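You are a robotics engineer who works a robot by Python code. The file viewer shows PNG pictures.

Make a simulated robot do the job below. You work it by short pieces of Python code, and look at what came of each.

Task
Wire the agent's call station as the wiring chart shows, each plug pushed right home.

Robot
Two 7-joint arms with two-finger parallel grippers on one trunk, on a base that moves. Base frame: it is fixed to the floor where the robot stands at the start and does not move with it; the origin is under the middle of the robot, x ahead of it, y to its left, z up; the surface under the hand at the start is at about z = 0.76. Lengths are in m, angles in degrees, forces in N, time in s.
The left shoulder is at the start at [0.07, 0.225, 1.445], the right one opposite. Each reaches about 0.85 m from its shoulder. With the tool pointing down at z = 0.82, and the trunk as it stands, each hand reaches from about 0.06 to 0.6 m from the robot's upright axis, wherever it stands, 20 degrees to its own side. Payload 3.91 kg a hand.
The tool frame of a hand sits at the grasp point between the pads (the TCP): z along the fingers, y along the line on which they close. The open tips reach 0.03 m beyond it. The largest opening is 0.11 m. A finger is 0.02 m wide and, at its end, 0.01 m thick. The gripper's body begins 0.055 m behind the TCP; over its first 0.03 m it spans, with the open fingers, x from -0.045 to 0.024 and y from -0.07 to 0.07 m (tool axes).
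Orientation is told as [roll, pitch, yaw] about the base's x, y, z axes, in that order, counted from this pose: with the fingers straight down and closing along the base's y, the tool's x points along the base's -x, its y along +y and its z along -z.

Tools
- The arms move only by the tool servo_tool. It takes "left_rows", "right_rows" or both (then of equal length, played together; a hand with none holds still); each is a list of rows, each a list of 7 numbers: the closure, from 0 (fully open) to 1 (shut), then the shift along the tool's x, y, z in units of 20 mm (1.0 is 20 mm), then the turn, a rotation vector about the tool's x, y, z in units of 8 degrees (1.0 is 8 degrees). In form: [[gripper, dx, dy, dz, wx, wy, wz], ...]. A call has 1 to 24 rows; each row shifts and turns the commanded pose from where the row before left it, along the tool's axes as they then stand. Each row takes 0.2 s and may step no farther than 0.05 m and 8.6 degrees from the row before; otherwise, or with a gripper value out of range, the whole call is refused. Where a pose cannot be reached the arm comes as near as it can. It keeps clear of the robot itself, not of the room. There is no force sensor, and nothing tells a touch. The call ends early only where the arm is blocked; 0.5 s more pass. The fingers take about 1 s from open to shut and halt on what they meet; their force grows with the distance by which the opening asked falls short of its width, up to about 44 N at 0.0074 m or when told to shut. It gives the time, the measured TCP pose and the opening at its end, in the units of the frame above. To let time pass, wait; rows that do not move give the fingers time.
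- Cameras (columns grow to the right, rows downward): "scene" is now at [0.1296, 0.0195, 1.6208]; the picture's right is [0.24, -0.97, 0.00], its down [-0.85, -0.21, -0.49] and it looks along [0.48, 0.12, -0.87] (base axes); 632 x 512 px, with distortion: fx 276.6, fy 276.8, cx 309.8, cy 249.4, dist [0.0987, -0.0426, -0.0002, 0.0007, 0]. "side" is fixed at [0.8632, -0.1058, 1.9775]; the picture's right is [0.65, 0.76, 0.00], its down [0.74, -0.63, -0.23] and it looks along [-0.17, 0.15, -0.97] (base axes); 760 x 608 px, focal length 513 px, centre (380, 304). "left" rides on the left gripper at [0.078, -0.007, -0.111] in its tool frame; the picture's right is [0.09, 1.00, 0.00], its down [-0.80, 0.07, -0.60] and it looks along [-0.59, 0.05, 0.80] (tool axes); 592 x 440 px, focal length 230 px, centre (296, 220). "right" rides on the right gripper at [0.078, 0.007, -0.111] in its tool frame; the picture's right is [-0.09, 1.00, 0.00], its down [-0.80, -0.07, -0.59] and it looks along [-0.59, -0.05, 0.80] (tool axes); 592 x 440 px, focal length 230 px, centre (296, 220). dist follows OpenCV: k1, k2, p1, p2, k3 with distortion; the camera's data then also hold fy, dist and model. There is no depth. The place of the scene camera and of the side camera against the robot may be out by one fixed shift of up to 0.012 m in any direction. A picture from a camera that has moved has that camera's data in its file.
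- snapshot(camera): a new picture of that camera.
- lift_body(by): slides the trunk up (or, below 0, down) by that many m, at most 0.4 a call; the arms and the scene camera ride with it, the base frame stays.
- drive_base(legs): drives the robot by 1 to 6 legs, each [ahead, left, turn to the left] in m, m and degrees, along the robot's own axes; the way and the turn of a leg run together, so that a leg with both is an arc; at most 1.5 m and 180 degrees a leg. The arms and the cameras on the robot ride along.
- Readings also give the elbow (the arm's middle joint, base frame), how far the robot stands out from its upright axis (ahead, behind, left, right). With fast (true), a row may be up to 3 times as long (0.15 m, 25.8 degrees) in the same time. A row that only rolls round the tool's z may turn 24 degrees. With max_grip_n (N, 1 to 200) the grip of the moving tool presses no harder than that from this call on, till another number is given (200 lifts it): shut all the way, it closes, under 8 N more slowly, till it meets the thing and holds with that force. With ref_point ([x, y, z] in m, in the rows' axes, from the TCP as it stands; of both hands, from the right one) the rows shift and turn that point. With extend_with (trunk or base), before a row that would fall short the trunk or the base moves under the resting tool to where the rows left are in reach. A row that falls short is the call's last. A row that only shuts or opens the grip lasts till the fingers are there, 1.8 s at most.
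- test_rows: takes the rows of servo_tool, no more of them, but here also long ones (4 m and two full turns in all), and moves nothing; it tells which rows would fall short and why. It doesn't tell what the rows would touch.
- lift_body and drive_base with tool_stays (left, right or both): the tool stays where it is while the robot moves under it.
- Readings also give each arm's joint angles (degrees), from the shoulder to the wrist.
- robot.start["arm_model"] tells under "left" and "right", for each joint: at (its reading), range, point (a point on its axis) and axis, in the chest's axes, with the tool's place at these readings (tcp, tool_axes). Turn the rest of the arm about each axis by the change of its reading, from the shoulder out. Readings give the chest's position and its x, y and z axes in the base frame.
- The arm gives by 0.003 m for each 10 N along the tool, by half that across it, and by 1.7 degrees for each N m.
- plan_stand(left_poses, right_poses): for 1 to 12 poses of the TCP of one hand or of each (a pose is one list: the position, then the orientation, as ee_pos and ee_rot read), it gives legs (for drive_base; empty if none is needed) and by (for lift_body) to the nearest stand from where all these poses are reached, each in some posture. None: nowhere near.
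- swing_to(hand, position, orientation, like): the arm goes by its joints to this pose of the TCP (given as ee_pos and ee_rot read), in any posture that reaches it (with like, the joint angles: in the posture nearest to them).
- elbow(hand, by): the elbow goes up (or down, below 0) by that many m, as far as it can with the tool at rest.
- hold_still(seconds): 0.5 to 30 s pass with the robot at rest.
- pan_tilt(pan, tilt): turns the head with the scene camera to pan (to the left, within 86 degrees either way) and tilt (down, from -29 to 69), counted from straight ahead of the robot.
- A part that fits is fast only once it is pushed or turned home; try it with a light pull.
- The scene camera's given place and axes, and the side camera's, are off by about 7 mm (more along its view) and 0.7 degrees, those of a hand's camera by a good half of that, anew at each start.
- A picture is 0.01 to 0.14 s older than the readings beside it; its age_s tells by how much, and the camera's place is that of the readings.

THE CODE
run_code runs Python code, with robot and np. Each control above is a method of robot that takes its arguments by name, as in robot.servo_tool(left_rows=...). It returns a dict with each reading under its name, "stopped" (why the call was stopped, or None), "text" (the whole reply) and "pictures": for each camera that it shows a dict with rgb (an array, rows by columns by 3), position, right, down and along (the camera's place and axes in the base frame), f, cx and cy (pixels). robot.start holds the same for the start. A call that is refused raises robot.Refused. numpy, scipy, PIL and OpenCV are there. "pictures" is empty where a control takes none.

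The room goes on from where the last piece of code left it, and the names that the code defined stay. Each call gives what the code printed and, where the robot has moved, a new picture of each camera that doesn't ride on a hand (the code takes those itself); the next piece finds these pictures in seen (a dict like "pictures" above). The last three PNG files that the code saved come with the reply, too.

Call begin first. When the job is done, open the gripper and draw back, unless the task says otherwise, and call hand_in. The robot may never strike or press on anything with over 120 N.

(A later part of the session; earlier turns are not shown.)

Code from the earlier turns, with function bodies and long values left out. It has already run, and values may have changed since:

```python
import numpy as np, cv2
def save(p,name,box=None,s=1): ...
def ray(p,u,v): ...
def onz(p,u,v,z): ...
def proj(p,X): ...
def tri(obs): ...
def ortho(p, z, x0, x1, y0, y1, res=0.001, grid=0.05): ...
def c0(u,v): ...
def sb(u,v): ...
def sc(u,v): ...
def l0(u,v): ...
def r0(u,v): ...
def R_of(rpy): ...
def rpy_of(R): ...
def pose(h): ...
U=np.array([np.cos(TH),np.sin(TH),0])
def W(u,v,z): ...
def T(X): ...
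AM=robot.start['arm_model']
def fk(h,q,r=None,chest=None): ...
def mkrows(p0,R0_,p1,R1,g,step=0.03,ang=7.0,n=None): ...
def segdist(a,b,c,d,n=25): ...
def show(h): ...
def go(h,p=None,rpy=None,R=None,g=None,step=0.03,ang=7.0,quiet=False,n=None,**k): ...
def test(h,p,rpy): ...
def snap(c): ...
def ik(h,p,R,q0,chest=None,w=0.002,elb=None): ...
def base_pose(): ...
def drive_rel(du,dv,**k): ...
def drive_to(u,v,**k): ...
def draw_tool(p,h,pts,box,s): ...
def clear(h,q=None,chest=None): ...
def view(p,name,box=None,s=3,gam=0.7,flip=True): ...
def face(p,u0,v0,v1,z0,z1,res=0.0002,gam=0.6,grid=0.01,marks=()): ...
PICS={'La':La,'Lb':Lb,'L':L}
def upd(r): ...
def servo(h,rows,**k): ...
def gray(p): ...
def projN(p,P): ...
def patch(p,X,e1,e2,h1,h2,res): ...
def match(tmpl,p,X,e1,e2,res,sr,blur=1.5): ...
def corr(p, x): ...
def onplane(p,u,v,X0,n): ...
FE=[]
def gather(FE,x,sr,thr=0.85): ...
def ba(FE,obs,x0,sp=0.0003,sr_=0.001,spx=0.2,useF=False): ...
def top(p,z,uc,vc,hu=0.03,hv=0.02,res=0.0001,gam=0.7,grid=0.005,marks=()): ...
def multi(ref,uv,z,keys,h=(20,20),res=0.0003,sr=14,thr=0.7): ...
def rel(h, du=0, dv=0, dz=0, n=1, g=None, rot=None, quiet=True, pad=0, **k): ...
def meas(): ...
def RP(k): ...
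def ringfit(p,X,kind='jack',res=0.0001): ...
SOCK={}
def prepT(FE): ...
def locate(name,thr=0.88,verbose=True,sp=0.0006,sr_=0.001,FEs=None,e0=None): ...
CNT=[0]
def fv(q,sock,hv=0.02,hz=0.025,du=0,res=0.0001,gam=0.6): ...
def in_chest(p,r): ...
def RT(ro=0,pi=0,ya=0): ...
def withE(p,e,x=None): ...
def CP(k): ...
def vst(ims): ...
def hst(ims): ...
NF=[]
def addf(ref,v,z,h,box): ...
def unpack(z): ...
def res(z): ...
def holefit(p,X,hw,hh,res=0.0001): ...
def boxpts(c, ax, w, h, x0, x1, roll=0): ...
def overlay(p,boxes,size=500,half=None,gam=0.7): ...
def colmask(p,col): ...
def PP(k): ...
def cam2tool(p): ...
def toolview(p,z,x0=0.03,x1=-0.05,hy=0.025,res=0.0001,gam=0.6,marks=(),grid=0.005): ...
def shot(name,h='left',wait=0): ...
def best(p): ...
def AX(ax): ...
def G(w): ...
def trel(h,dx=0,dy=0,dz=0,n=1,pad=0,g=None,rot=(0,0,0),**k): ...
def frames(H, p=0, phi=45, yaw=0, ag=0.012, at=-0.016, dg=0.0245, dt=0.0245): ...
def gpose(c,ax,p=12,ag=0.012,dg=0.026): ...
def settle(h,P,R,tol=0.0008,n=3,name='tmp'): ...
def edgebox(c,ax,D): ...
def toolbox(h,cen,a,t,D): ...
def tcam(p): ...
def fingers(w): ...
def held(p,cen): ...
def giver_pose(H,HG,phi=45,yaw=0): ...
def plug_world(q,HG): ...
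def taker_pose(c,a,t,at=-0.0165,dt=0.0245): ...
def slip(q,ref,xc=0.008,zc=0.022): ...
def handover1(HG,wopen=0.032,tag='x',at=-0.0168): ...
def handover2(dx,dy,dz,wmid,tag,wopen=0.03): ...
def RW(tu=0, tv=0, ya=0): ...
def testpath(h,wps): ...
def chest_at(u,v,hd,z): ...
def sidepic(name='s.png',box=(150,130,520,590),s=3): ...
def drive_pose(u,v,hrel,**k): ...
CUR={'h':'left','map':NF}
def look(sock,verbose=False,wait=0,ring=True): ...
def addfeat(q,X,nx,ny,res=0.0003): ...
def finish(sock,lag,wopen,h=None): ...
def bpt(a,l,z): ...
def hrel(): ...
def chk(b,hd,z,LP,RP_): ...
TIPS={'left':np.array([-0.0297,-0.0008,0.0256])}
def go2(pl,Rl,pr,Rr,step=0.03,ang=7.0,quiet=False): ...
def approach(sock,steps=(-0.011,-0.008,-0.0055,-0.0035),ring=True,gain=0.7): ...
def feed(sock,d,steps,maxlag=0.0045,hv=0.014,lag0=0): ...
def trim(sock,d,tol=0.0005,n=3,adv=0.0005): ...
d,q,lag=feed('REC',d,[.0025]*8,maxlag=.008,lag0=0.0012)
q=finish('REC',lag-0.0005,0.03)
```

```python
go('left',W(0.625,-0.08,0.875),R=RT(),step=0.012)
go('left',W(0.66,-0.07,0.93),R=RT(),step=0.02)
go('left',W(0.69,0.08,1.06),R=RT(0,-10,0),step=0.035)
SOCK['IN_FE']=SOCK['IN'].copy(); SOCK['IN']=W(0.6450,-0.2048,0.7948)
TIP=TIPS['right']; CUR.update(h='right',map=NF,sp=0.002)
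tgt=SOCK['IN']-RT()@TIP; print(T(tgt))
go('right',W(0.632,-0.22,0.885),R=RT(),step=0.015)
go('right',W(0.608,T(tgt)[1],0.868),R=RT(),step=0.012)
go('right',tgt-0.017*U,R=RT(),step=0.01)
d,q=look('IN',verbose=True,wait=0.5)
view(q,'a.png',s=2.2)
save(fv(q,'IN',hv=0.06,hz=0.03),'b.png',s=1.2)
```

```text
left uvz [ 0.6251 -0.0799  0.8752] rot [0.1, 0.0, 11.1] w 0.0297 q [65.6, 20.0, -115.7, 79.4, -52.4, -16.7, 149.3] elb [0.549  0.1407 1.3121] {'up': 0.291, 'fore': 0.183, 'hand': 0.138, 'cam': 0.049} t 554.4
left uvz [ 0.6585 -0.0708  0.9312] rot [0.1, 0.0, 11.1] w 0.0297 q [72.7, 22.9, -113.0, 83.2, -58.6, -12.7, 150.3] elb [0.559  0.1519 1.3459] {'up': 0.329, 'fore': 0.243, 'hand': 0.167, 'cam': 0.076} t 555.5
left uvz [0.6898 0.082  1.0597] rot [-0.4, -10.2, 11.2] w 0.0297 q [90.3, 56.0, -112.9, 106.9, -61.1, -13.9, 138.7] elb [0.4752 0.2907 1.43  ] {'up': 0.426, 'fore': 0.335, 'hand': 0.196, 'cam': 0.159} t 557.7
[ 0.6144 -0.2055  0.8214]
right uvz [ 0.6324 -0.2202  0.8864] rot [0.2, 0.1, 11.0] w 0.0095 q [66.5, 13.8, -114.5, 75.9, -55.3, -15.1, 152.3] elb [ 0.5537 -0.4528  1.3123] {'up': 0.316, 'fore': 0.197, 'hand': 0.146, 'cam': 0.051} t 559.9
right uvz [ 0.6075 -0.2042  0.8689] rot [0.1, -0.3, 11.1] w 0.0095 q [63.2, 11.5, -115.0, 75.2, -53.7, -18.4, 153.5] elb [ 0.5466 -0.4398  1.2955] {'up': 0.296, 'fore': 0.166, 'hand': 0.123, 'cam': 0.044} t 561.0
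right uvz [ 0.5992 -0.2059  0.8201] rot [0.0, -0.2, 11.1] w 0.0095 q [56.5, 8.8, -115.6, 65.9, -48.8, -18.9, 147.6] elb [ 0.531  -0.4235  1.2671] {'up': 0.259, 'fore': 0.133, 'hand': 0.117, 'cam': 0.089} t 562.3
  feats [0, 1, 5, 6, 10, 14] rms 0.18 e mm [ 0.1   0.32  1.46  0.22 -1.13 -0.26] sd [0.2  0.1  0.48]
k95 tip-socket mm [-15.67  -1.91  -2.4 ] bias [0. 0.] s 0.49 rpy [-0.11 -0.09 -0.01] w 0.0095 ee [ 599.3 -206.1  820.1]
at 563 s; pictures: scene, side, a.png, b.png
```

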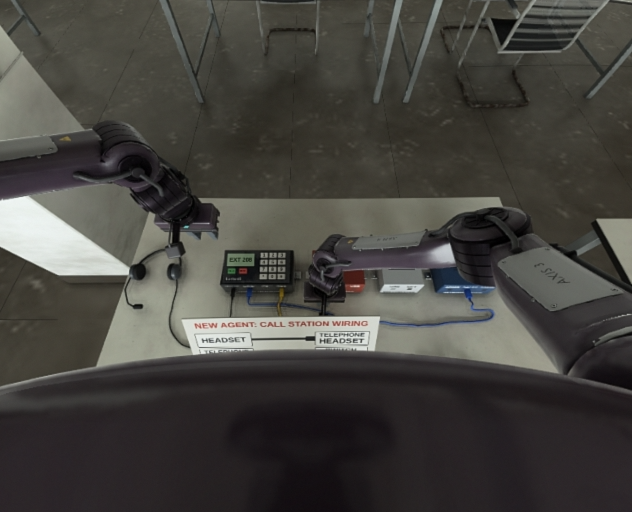

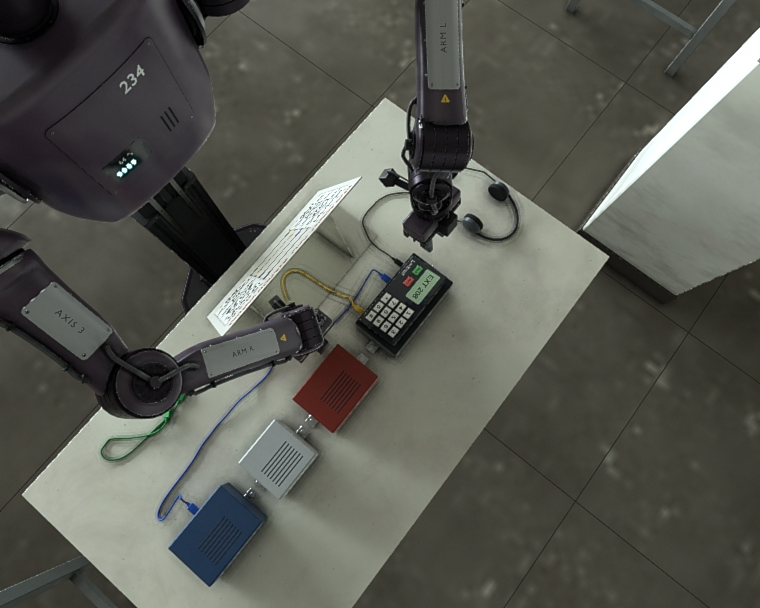

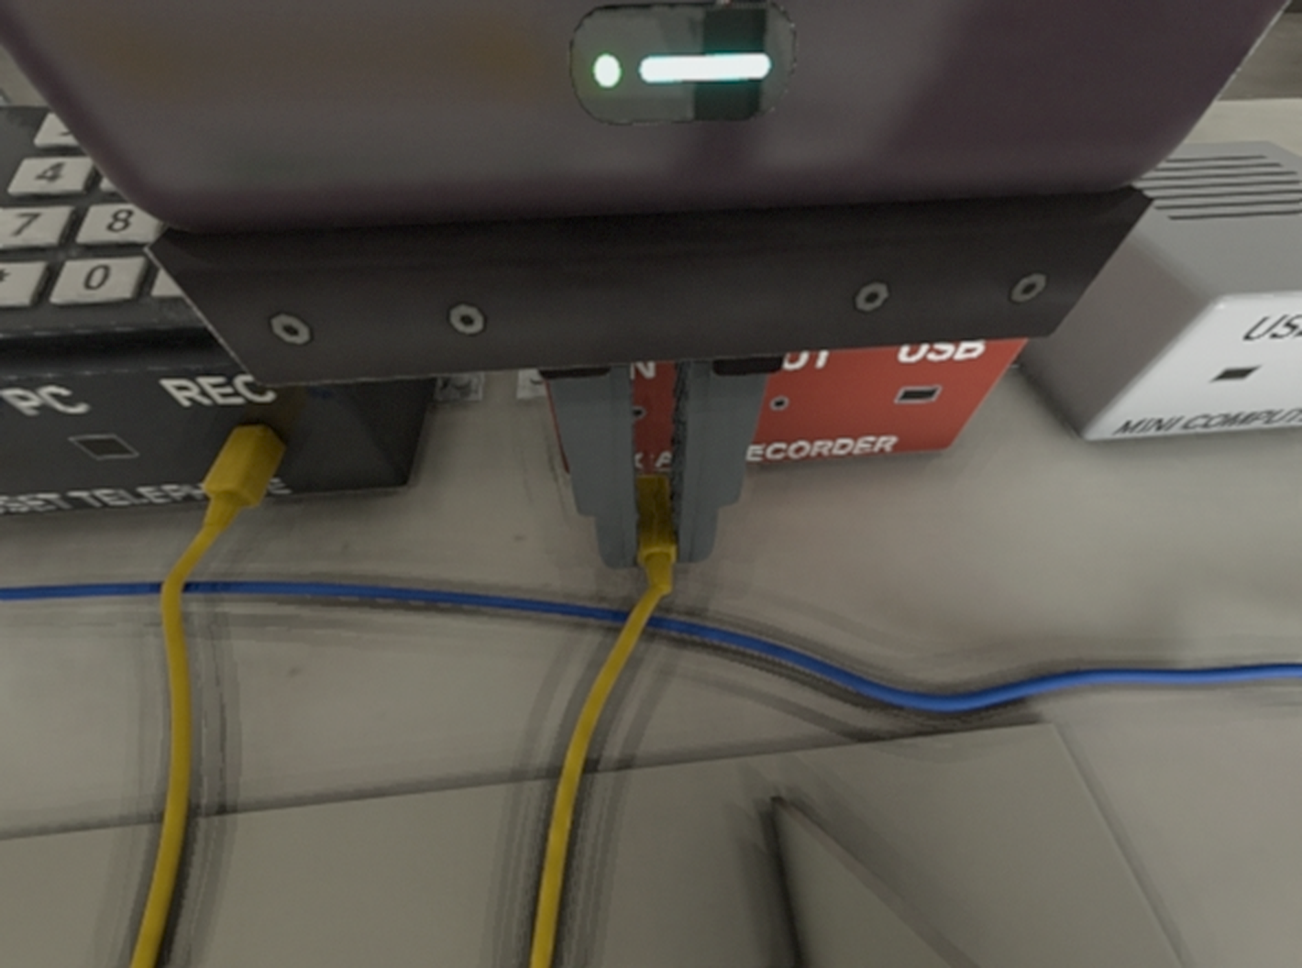

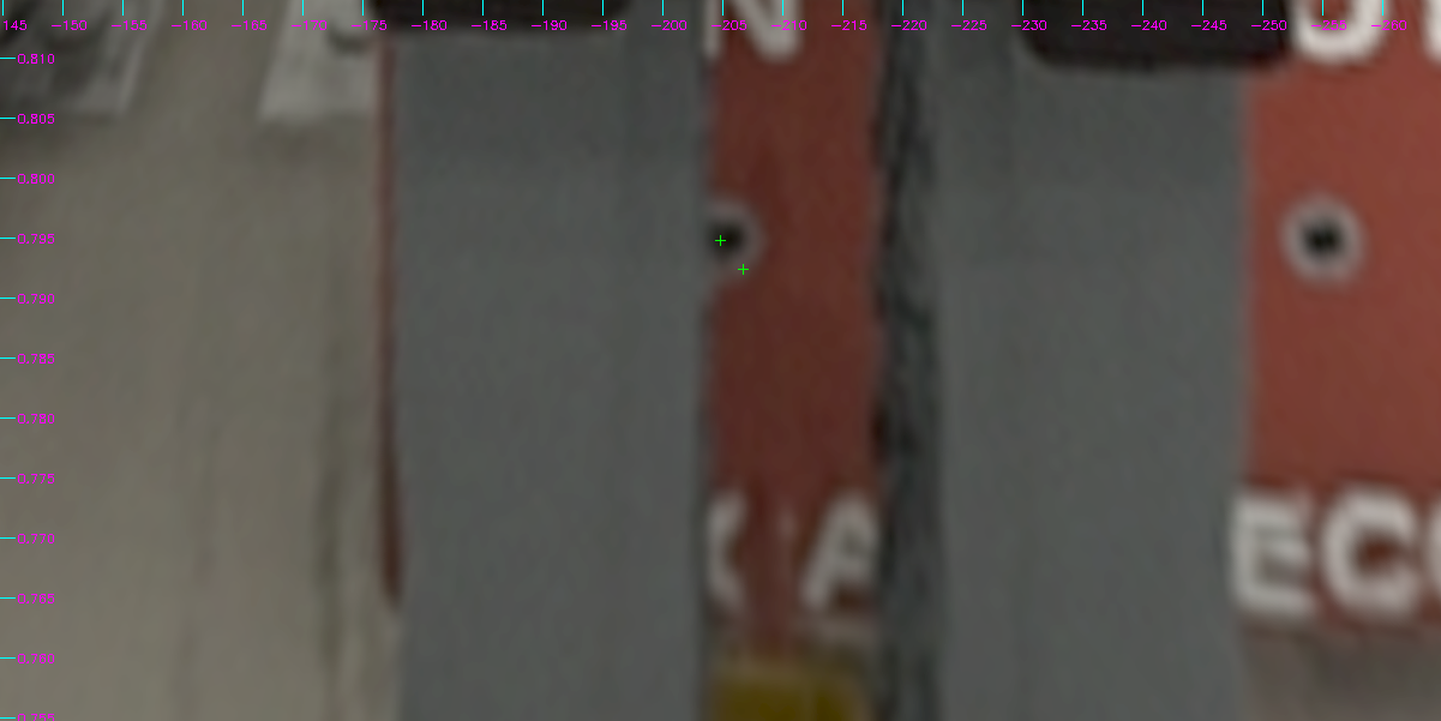

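```python
off=W(0.0005,0.0010,0)
FEs=[dict(f,X=f['X']+off) for i,f in enumerate(FE) if T(f['X'])[1]>-0.15]
for m in (NF,FEs,NF+FEs):
    q=locate('k95',FEs=m,sp=0.002); P,R=cam2tool(q); print((T(P+R@TIP-SOCK['IN'])*1000).round(2))
CUR['map']=NF+FEs
rel('right',0.004,0.0018,0.002,n=2,pad=1)
d,q=look('IN',verbose=True)
d,q=approach('IN',steps=(-0.008,-0.0055,-0.0035))
GREF=PICS['k%d'%CNT[0]]
print(slip(q,PICS['y11']))
save(hst([fv(q,'IN',hv=0.018,hz=0.025),toolview(q,0.0266,hy=0.018)[100:]]),'b.png',s=2)
```

```text
feats [0, 1, 5, 6, 10, 14] rms 0.18 e mm [ 0.1   0.32  1.46  0.22 -1.13 -0.26] sd [0.2  0.1  0.48]
[-15.67  -1.91  -2.4 ]
  feats [1, 8, 27, 28] rms 0.29 e mm [-0.21  0.17 -0.11 -0.85 -0.17 -2.07] sd [0.31 0.28 0.4 ]
[-16.72  -2.08  -1.2 ]
  feats [0, 1, 5, 6, 10, 14, 33, 40, 59] rms 0.25 e mm [ 0.29  0.12  0.49 -0.11  1.66 -0.93] sd [0.15 0.06 0.11]
[-16.38  -1.57  -1.73]
  feats [0, 1, 3, 5, 10, 14, 33, 36, 40, 52, 59] rms 0.28 e mm [-0.91 -0.66 -1.14 -1.23  0.64 -0.68] sd [0.15 0.06 0.13]
k96 tip-socket mm [-12.43  -0.47  -0.2 ] bias [0. 0.] s 0.41 rpy [-0.01 -0.1   0.1 ] w 0.0095 ee [ 601.8 -206.4  822.5]
k97 tip-socket mm [-12.43  -0.47  -0.2 ] bias [0. 0.] s 0.41 rpy [-0.01 -0.1   0.1 ] w 0.0095 ee [ 601.8 -206.4  822.5]
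k98 tip-socket mm [-8.28  1.25  0.52] bias [0. 0.] s 0.70 rpy [-0.08 -0.08  0.04] w 0.0095 ee [ 605.  -204.4  821.9]
k99 tip-socket mm [-6.08 -0.12 -0.26] bias [0. 0.] s 0.30 rpy [-0.06 -0.17  0.06] w 0.0095 ee [ 607.5 -206.3  821.7]
k100 tip-socket mm [-2.44 -0.36  0.04] bias [0. 0.] s 0.00 rpy [-0.04 -0.21  0.05] w 0.0095 ee [ 612.5 -205.8  822.1]
(array([ 0.37, -0.03]), 0.9)
at 566 s; pictures: scene, side, b.png
```

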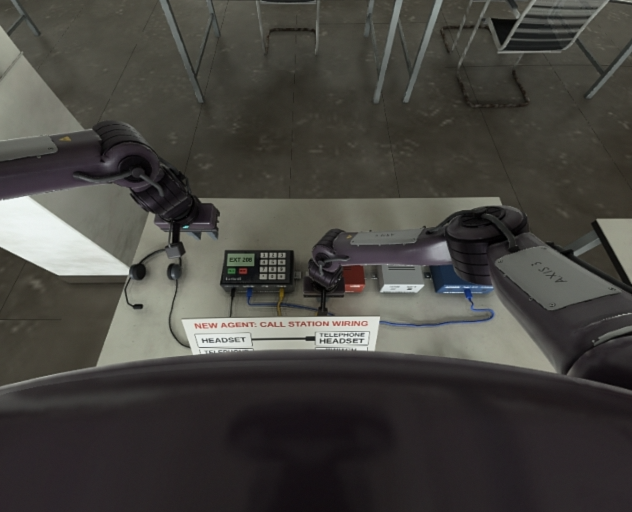

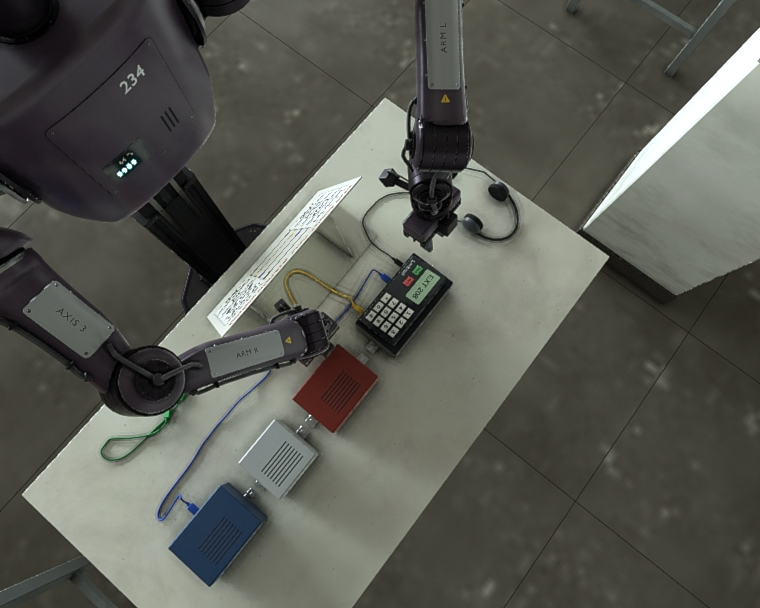

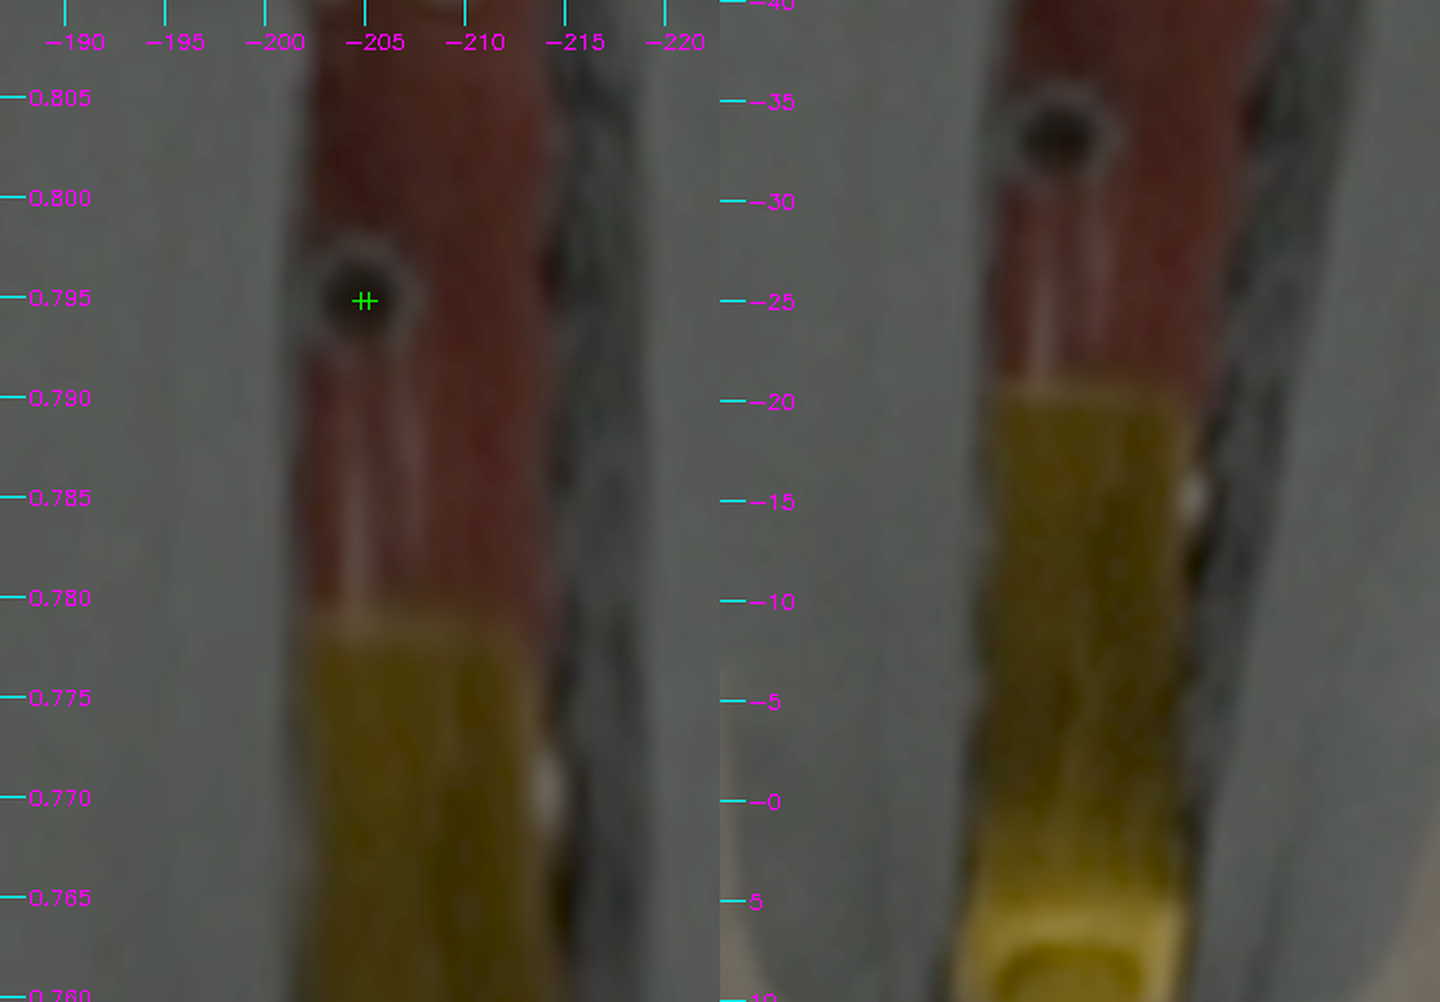

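```python
rel('right',0.0012,0.0003,0,n=2,pad=1); d,q=look('IN',ring=False)
d=trim('IN',d,adv=0.0002)
d,q,lag=feed('IN',d,[.0012,.0012,.0012,.0015,.002],maxlag=.0018)
```

```text
k101 tip-socket mm [-1.64 -0.34  0.34] bias [0. 0.] s 0.00 rpy [-0.05 -0.18  0.06] w 0.0095 ee [ 612.5 -205.7  821.3]
k102 tip-socket mm [-0.49 -0.39  0.6 ] bias [0. 0.] s 0.00 rpy [-0.04 -0.21  0.09] w 0.0095 ee [ 613.7 -205.8  820.5]
      lag 0.0 slip (array([-0.01, -0.02]), 1.0)
k103 tip-socket mm [ 0.55 -0.38  0.88] bias [0. 0.] s 0.00 rpy [-0.05 -0.12  0.09] w 0.0095 ee [ 615.4 -206.7  822.5]
      lag 0.2 slip (array([-0.02, -0.05]), 0.99)
k104 tip-socket mm [1.5  0.16 0.25] bias [0. 0.] s 0.00 rpy [-0.02 -0.21  0.12] w 0.0095 ee [ 617.1 -205.3  821.5]
      lag 0.5 slip (array([ 0.  , -0.01]), 1.0)
k105 tip-socket mm [2.46 0.28 0.35] bias [0. 0.] s 0.00 rpy [-0.02 -0.06  0.14] w 0.0095 ee [ 616.2 -205.7  821.5]
      lag 1.0 slip (array([-0.02, -0.01]), 0.99)
k106 tip-socket mm [3.47 0.25 0.32] bias [0. 0.] s 0.00 rpy [-0.01  0.05  0.17] w 0.0095 ee [ 617.  -204.6  822.1]
      lag 2.0 slip (array([-0.03, -0.1 ]), 0.99)
at 570 s; pictures: scene, side, a.png
```

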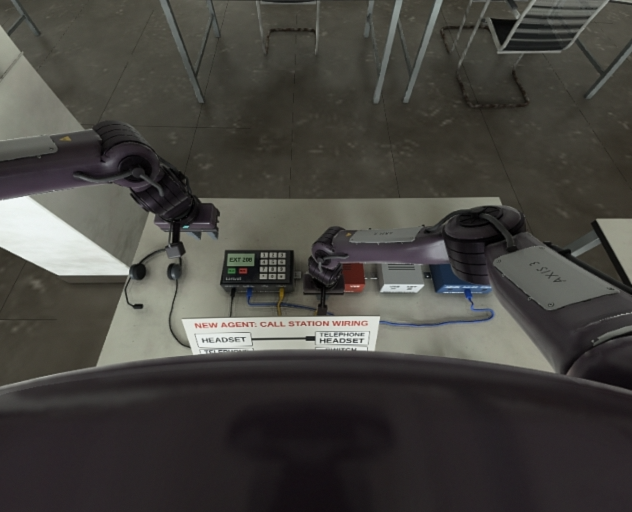

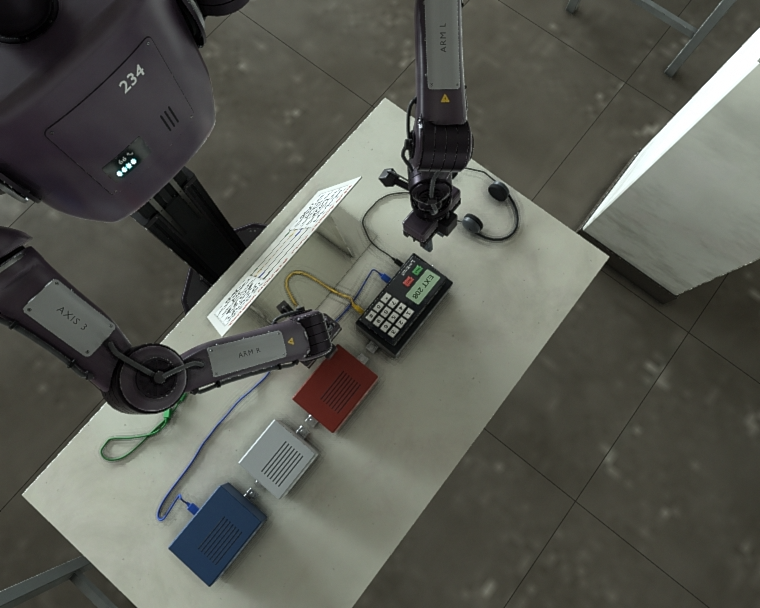

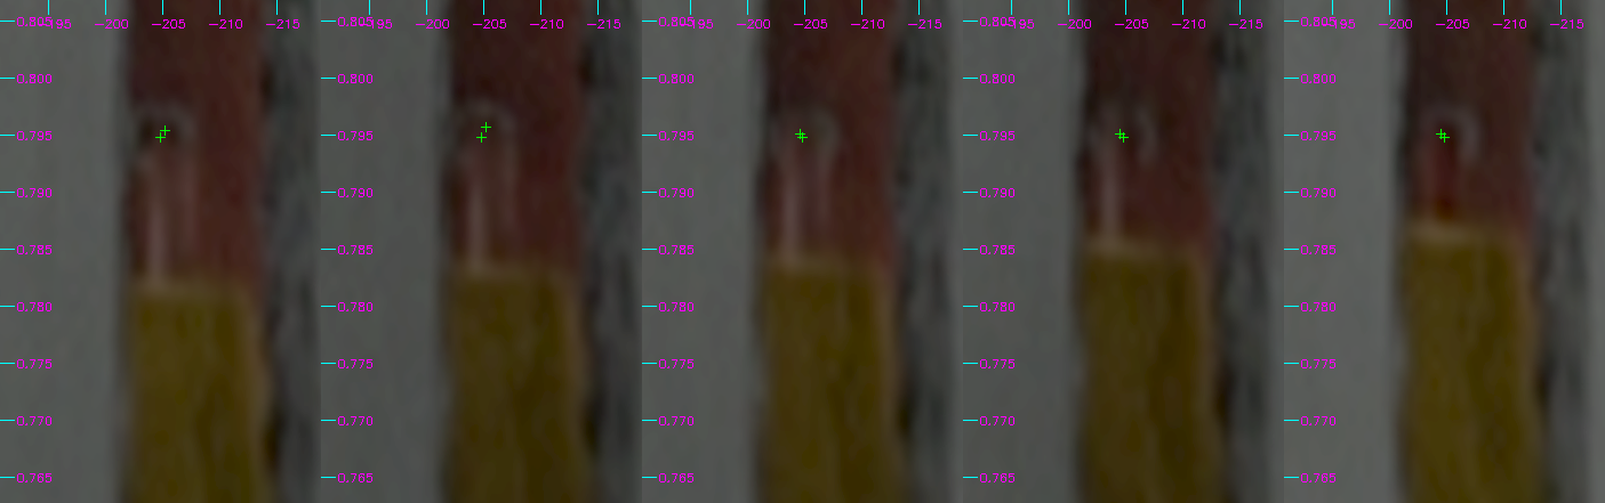

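```python
rel('right',0.001,0.0004,-0.0004,n=1,pad=1); d0=d; d,q=look('IN',ring=False); lag+=0.001-(d[0]-d0[0])
d,q,lag=feed('IN',d,[.0025]*8,maxlag=.008,lag0=lag)
```

```text
k107 tip-socket mm [3.99 0.31 0.33] bias [0. 0.] s 0.00 rpy [-0.22  0.47 -0.26] w 0.0095 ee [ 617.6 -204.9  822. ]
k108 tip-socket mm [6.69 0.34 0.35] bias [0. 0.] s 0.00 rpy [-0.32  0.28 -0.42] w 0.0095 ee [ 621.  -203.7  823.4]
      lag 2.3 slip (array([-0.06, -0.08]), 0.99)
k109 tip-socket mm [7.68 0.38 0.39] bias [0. 0.] s 0.00 rpy [-0.28  0.49 -0.32] w 0.0095 ee [ 623.5 -204.6  821.3]
      lag 3.8 slip (array([-0.14, -0.14]), 0.99)
k110 tip-socket mm [8.47 0.32 0.31] bias [0. 0.] s 0.00 rpy [-0.35  0.56 -0.32] w 0.0095 ee [ 622.7 -205.2  821.7]
      lag 5.5 slip (array([-0.03, -0.11]), 0.98)
k111 tip-socket mm [9.43 0.27 0.28] bias [0. 0.] s 0.00 rpy [-0.24  0.81 -0.22] w 0.0095 ee [ 624.9 -204.3  821.6]
      lag 7.0 slip (array([-0.06, -0.14]), 0.98)
k112 tip-socket mm [13.47  0.3   0.26] bias [0. 0.] s 0.00 rpy [-0.24  0.79 -0.25] w 0.0095 ee [ 629.4 -204.9  821. ]
      lag 5.5 slip (array([-0.14, -0.12]), 0.99)
k113 tip-socket mm [13.47  0.34  0.27] bias [0. 0.] s 0.00 rpy [-0.33  1.01 -0.22] w 0.0095 ee [ 629.6 -204.8  821.1]
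      lag 8.0 slip (array([-0.02, -0.12]), 0.98)
k114 tip-socket mm [13.47  0.35  0.26] bias [0. 0.] s 0.00 rpy [-0.4   1.23 -0.15] w 0.0095 ee [ 629.6 -204.8  821.2]
      lag 10.5 slip (array([-0.07, -0.09]), 0.98)
at 575 s; pictures: scene, side, a.png
```

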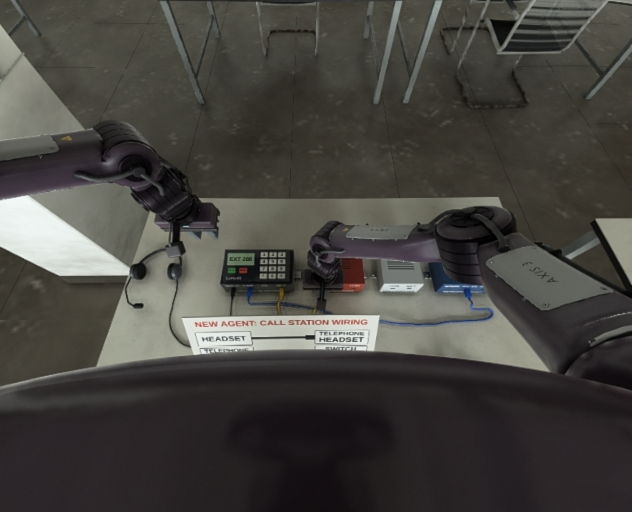

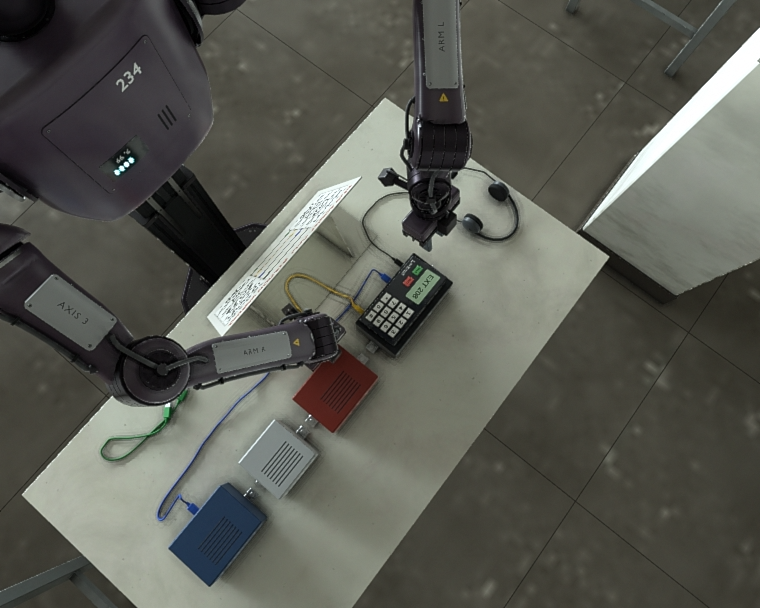

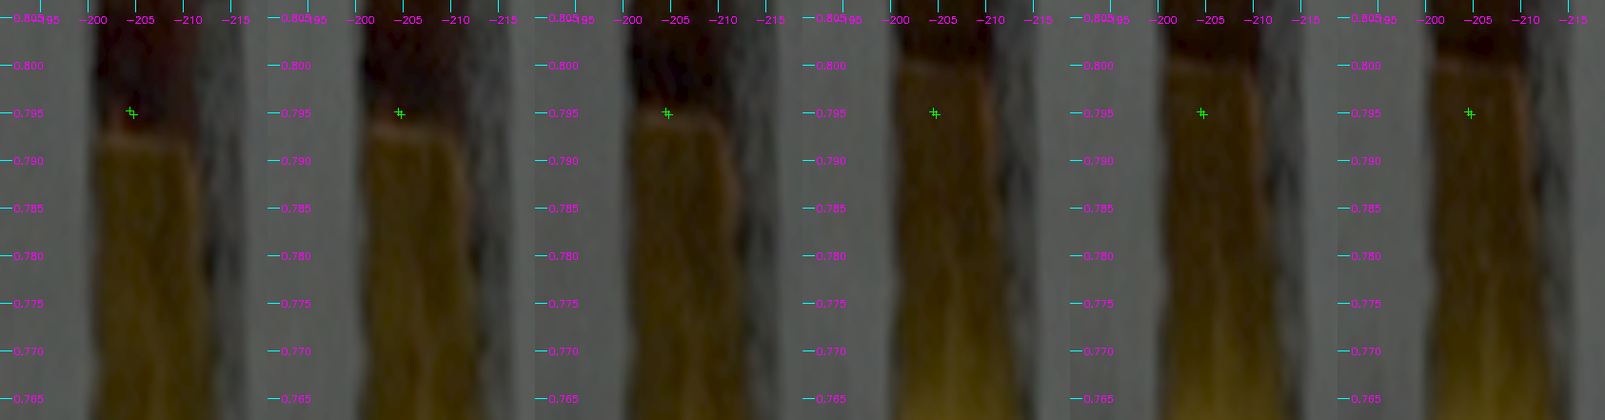

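```python
q=finish('IN',lag-0.001,0.03)
view(q,'a.png',s=2.2)
save(top(q,0.7948+0.005,0.632,-0.2048,hu=0.03,hv=0.025),'b.png',s=1.5)
```

```text
k115 tip-socket mm [13.54  0.27  0.28] bias [0. 0.] s 0.00 rpy [-0.23  0.28 -0.31] w 0.0095 ee [ 629.3 -204.8  820.8]
k116 tip-socket mm [13.5   0.32  0.37] bias [0. 0.] s 0.00 rpy [-0.26 -0.15 -0.46] w 0.0095 ee [ 629.1 -204.7  820.6]
   pull: moved -0.04 (array([-0.1 , -0.07]), 0.99)
k117 tip-socket mm [13.52  0.34  0.35] bias [0. 0.] s 0.00 rpy [-0.22  0.19 -0.36] w 0.0095 ee [ 629.3 -204.8  820.8]
right uvz [ 0.6129 -0.2032  0.8453] rot [-0.3, 0.3, 10.7] w 0.0297 q [59.3, 9.7, -113.0, 68.5, -53.2, -18.4, 149.2] elb [ 0.5411 -0.4267  1.2779] {'up': 0.274, 'fore': 0.159, 'hand': 0.13, 'cam': 0.066} t 581.2
  feats [1, 3, 8, 10, 33, 37, 40] rms 0.23 e mm [-0.13 -0.48  1.25  0.22  1.63 -1.93] sd [0.17 0.06 0.07]
at 582 s; pictures: scene, side, a.png, b.png
```

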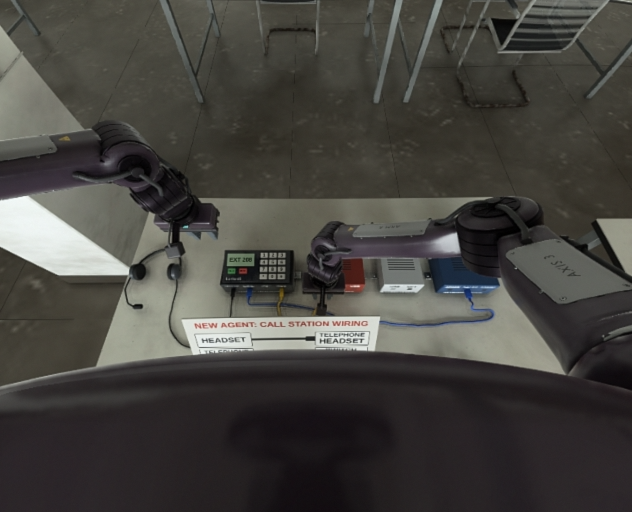

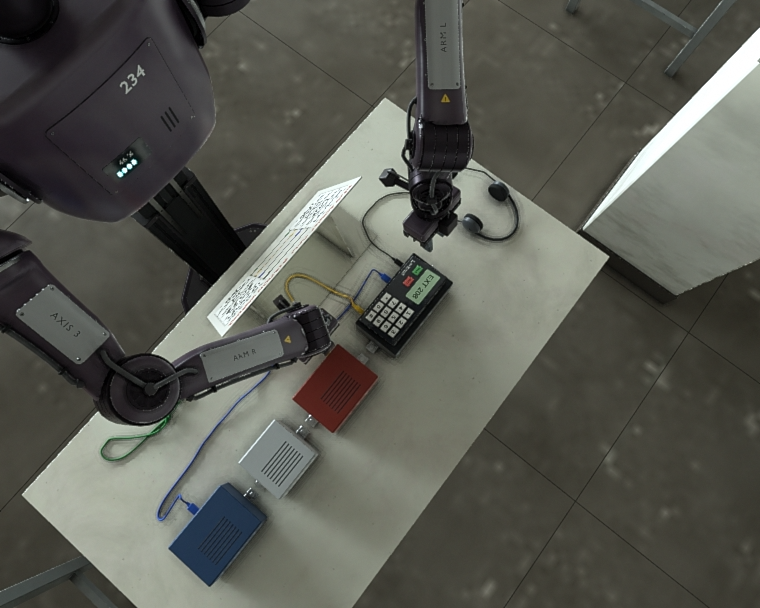

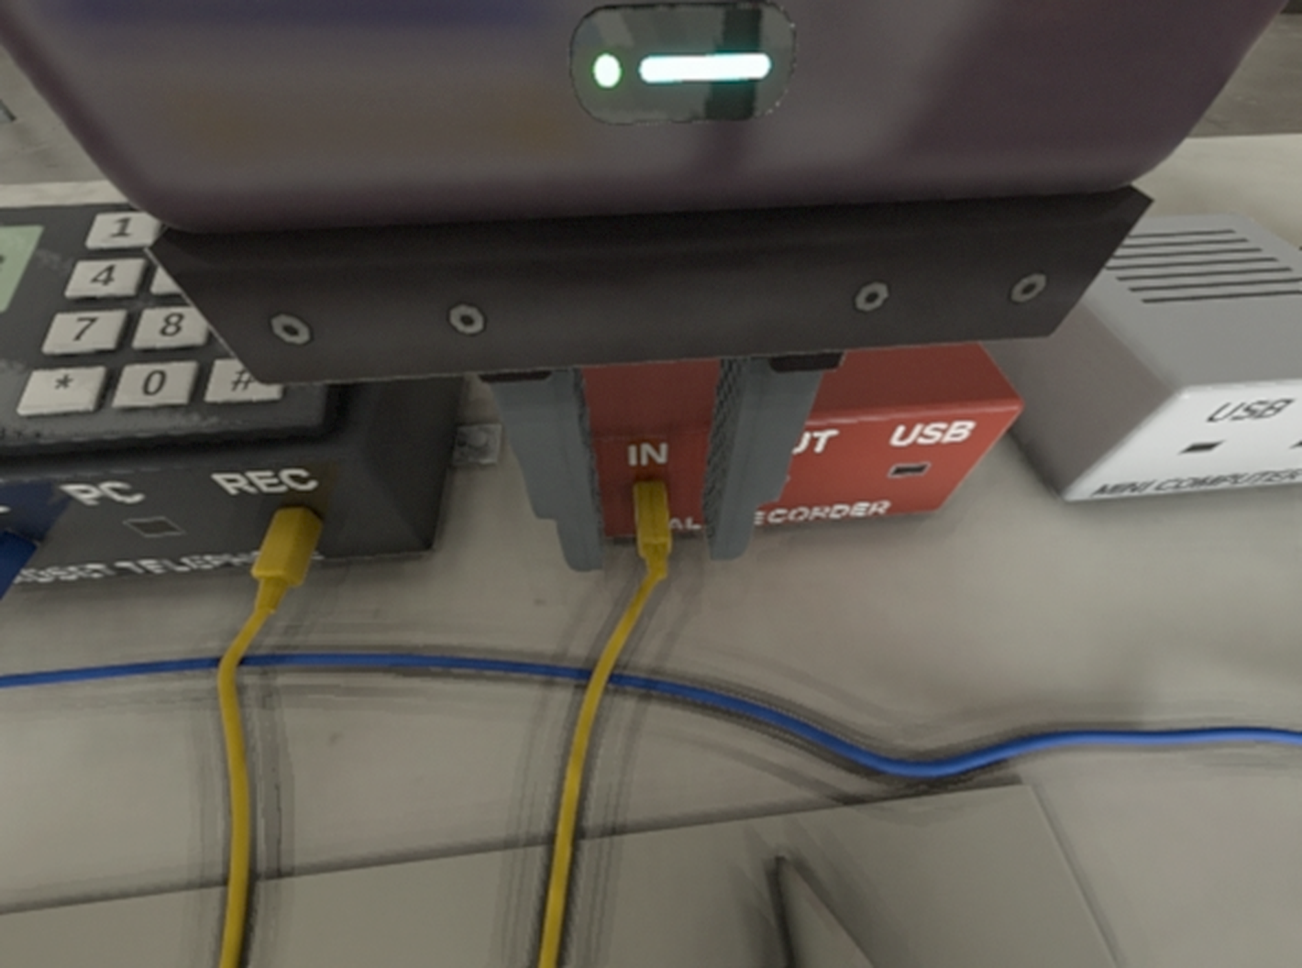

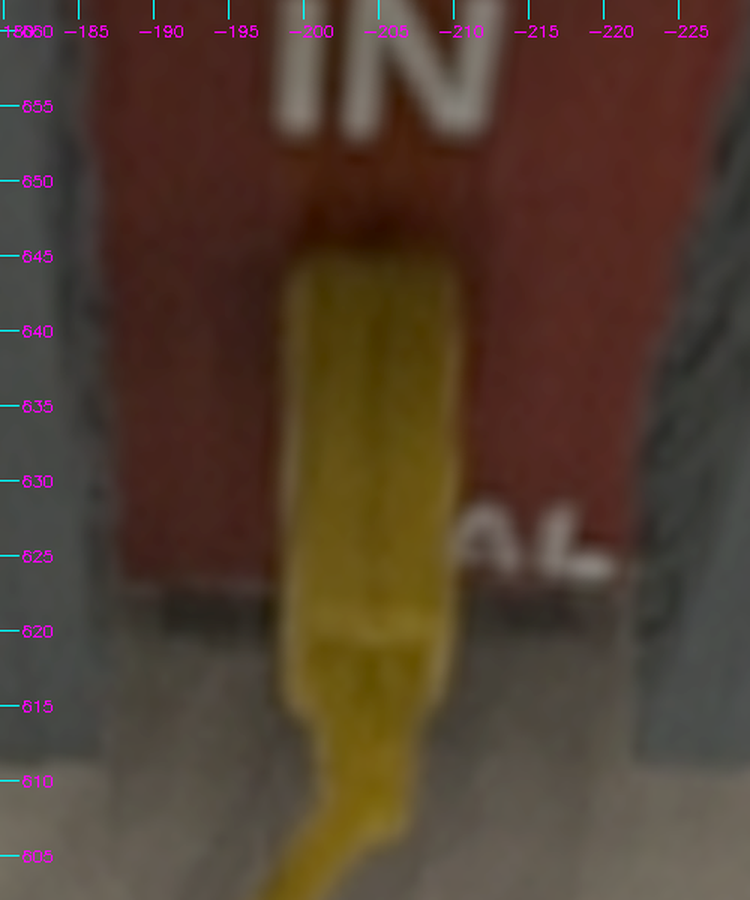

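```python
go('right',W(0.625,-0.205,0.875),R=RT(),step=0.012)
go('right',W(0.66,-0.23,0.93),R=RT(),step=0.02)
go('right',W(0.64,-0.50,0.97),R=RT(0,0,20),step=0.035)
print(AM['left']['range'],AM['right']['range'])
qL0=[55,30,-110,70,-55,-18,140]; qR0=[55,30,-110,70,-55,-18,30]
for b,hd,z in [((0.22,-0.17),0,1.435),((0.05,-0.35),0,1.40),((0.1,-0.45),0,1.40)]:
    chk(b,hd,z,[],[(W(0.433,-0.54,0.80),RT(0,0,135)),(W(0.431,-0.49,0.80),RT(0,0,105)),(W(0.6,-0.425,0.82),RT())])
```

```text
right uvz [ 0.6229 -0.2042  0.877 ] rot [-0.3, -0.2, 11.0] w 0.0297 q [62.3, 12.0, -110.6, 73.3, -57.0, -19.0, 150.5] elb [ 0.5487 -0.4433  1.2945] {'up': 0.293, 'fore': 0.184, 'hand': 0.138, 'cam': 0.047} t 582.7
right uvz [ 0.6628 -0.2318  0.929 ] rot [0.2, -0.2, 11.0] w 0.0297 q [69.4, 17.5, -108.2, 78.2, -61.7, -14.6, 150.1] elb [ 0.5586 -0.4684  1.3291] {'up': 0.338, 'fore': 0.245, 'hand': 0.171, 'cam': 0.078} t 584.0
right uvz [ 0.6389 -0.4999  0.9703] rot [0.1, -0.2, 31.2] w 0.0297 q [82.4, 59.7, -119.4, 97.0, -54.3, -8.0, 105.4] elb [ 0.453  -0.6481  1.4055] {'up': 0.451, 'fore': 0.311, 'hand': 0.224, 'cam': 0.22} t 586.5
[[-66.0, 170.0], [-23.0, 147.0], [-147.0, 147.0], [2.0, 144.0], [-84.0, 84.0], [-115.0, 115.0], [-172.0, 172.0]] [[-66.0, 170.0], [-23.0, 147.0], [-147.0, 147.0], [2.0, 144.0], [-84.0, 84.0], [-115.0, 115.0], [-172.0, 172.0]]
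(0.22, -0.17) 0 1.435 right [ 0.433 -0.54   0.8  ] [  52.   62. -132.   92.  -14.  -19.  -21.] 0.0 0.0 elb [ 0.41 -0.65  1.33] {'up': 0.431, 'fore': 0.242, 'hand': 0.236, 'cam': 0.296}
(0.22, -0.17) 0 1.435 right [ 0.431 -0.49   0.8  ] [  46.   59. -123.   95.  -18.  -25.   10.] 0.0 0.0 elb [ 0.4  -0.65  1.31] {'up': 0.42, 'fore': 0.2, 'hand': 0.194, 'cam': 0.274}
(0.22, -0.17) 0 1.435 right [ 0.6   -0.425  0.82 ] [ 39.  44. -86.  77. -48. -25. 111.] 0.0 0.01 elb [ 0.44 -0.59  1.26] {'up': 0.354, 'fore': 0.18, 'hand': 0.166, 'cam': 0.132}
(0.05, -0.35) 0 1.4 right [ 0.433 -0.54   0.8  ] [  61.   33. -118.   81.  -43.  -17.    2.] 0.0 0.0 elb [ 0.34 -0.72  1.27] {'up': 0.486, 'fore': 0.234, 'hand': 0.23, 'cam': 0.296}
(0.05, -0.35) 0 1.4 right [ 0.431 -0.49   0.8  ] [  55.   28. -108.   78.  -49.  -23.   31.] 0.0 0.0 elb [ 0.34 -0.7   1.24] {'up': 0.456, 'fore': 0.189, 'hand': 0.185, 'cam': 0.274}
(0.05, -0.35) 0 1.4 right [ 0.6   -0.425  0.82 ] [ 48.  -4. -48.  17. -48. -45.  76.] 0.0 0.01 elb [ 0.35 -0.54  1.21] {'up': 0.316, 'fore': 0.177, 'hand': 0.168, 'cam': 0.132}
(0.1, -0.45) 0 1.4 right [ 0.433 -0.54   0.8  ] [  57.   22. -116.   83.  -48.  -25.   14.] 0.0 0.0 elb [ 0.41 -0.77  1.24] {'up': 0.498, 'fore': 0.233, 'hand': 0.229, 'cam': 0.296}
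(0.1, -0.45) 0 1.4 right [ 0.431 -0.49   0.8  ] [  50.   16. -106.   77.  -54.  -31.   41.] 0.0 0.0 elb [ 0.39 -0.74  1.21] {'up': 0.462, 'fore': 0.188, 'hand': 0.184, 'cam': 0.274}
(0.1, -0.45) 0 1.4 right [ 0.6   -0.425  0.82 ] [ 43. -10. -52.  25. -47. -51.  86.] 0.0 0.01 elb [ 0.38 -0.61  1.2 ] {'up': 0.346, 'fore': 0.188, 'hand': 0.177, 'cam': 0.132}
at 587 s; pictures: scene, side
```

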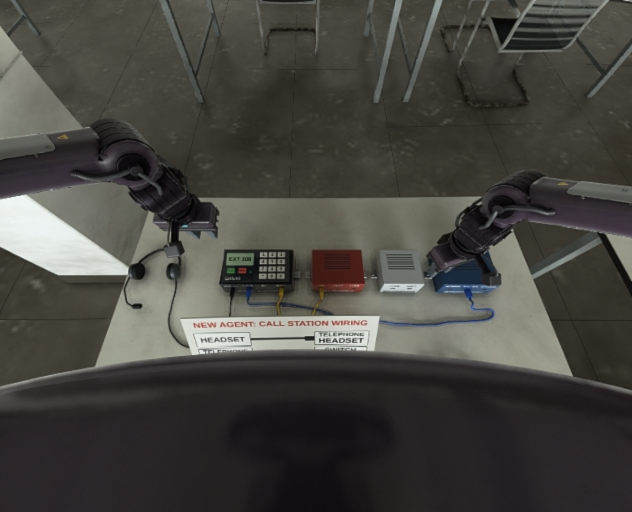

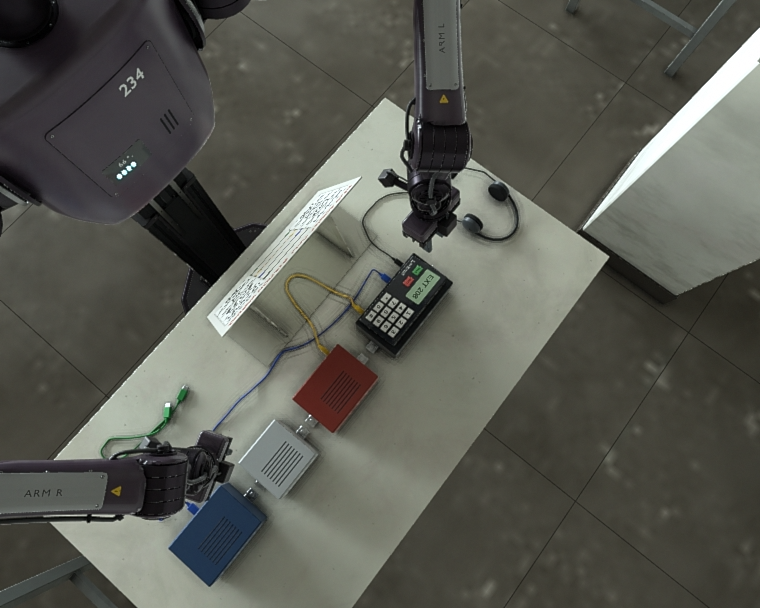

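```python
go('left',W(0.70,0.10,1.10),R=RT(0,-10,0),step=0.035)
drive_pose(0.17,-0.38,0)
go('right',W(0.47,-0.58,0.93),R=RT(0,0,70),g=G(0.07),step=0.035,ang=8)
go('right',W(0.44,-0.53,0.86),R=RT(0,0,120),step=0.03,ang=8)
q=shot('g1','right',wait=0.5)
view(q,'a.png',s=2.5)
save(top(q,0.768,0.43,-0.52,hu=0.04,hv=0.07),'b.png',s=1.1)
```

```text
left uvz [0.7015 0.0991 1.1016] rot [0.0, -9.8, 11.1] w 0.0297 q [95.6, 58.3, -111.4, 106.9, -66.4, -9.4, 137.2] elb [0.464  0.3002 1.4486] {'up': 0.438, 'fore': 0.377, 'hand': 0.218, 'cam': 0.202} t 587.4
base uv [ 0.1689 -0.382 ] -0.0
right uvz [ 0.4695 -0.578   0.9288] rot [0.1, 0.3, 81.2] w 0.0697 q [73.5, 47.0, -125.1, 112.8, -48.5, -27.4, 78.9] elb [ 0.4443 -0.8157  1.3669] {'up': 0.551, 'fore': 0.312, 'hand': 0.257, 'cam': 0.34} t 592.3
right uvz [ 0.4398 -0.5294  0.8634] rot [-0.2, -0.2, 131.0] w 0.0697 q [61.5, 35.0, -124.8, 101.8, -41.5, -32.2, 29.8] elb [ 0.458  -0.763   1.3094] {'up': 0.512, 'fore': 0.241, 'hand': 0.219, 'cam': 0.285} t 594.0
at 595 s; pictures: scene, side, a.png, b.png
```

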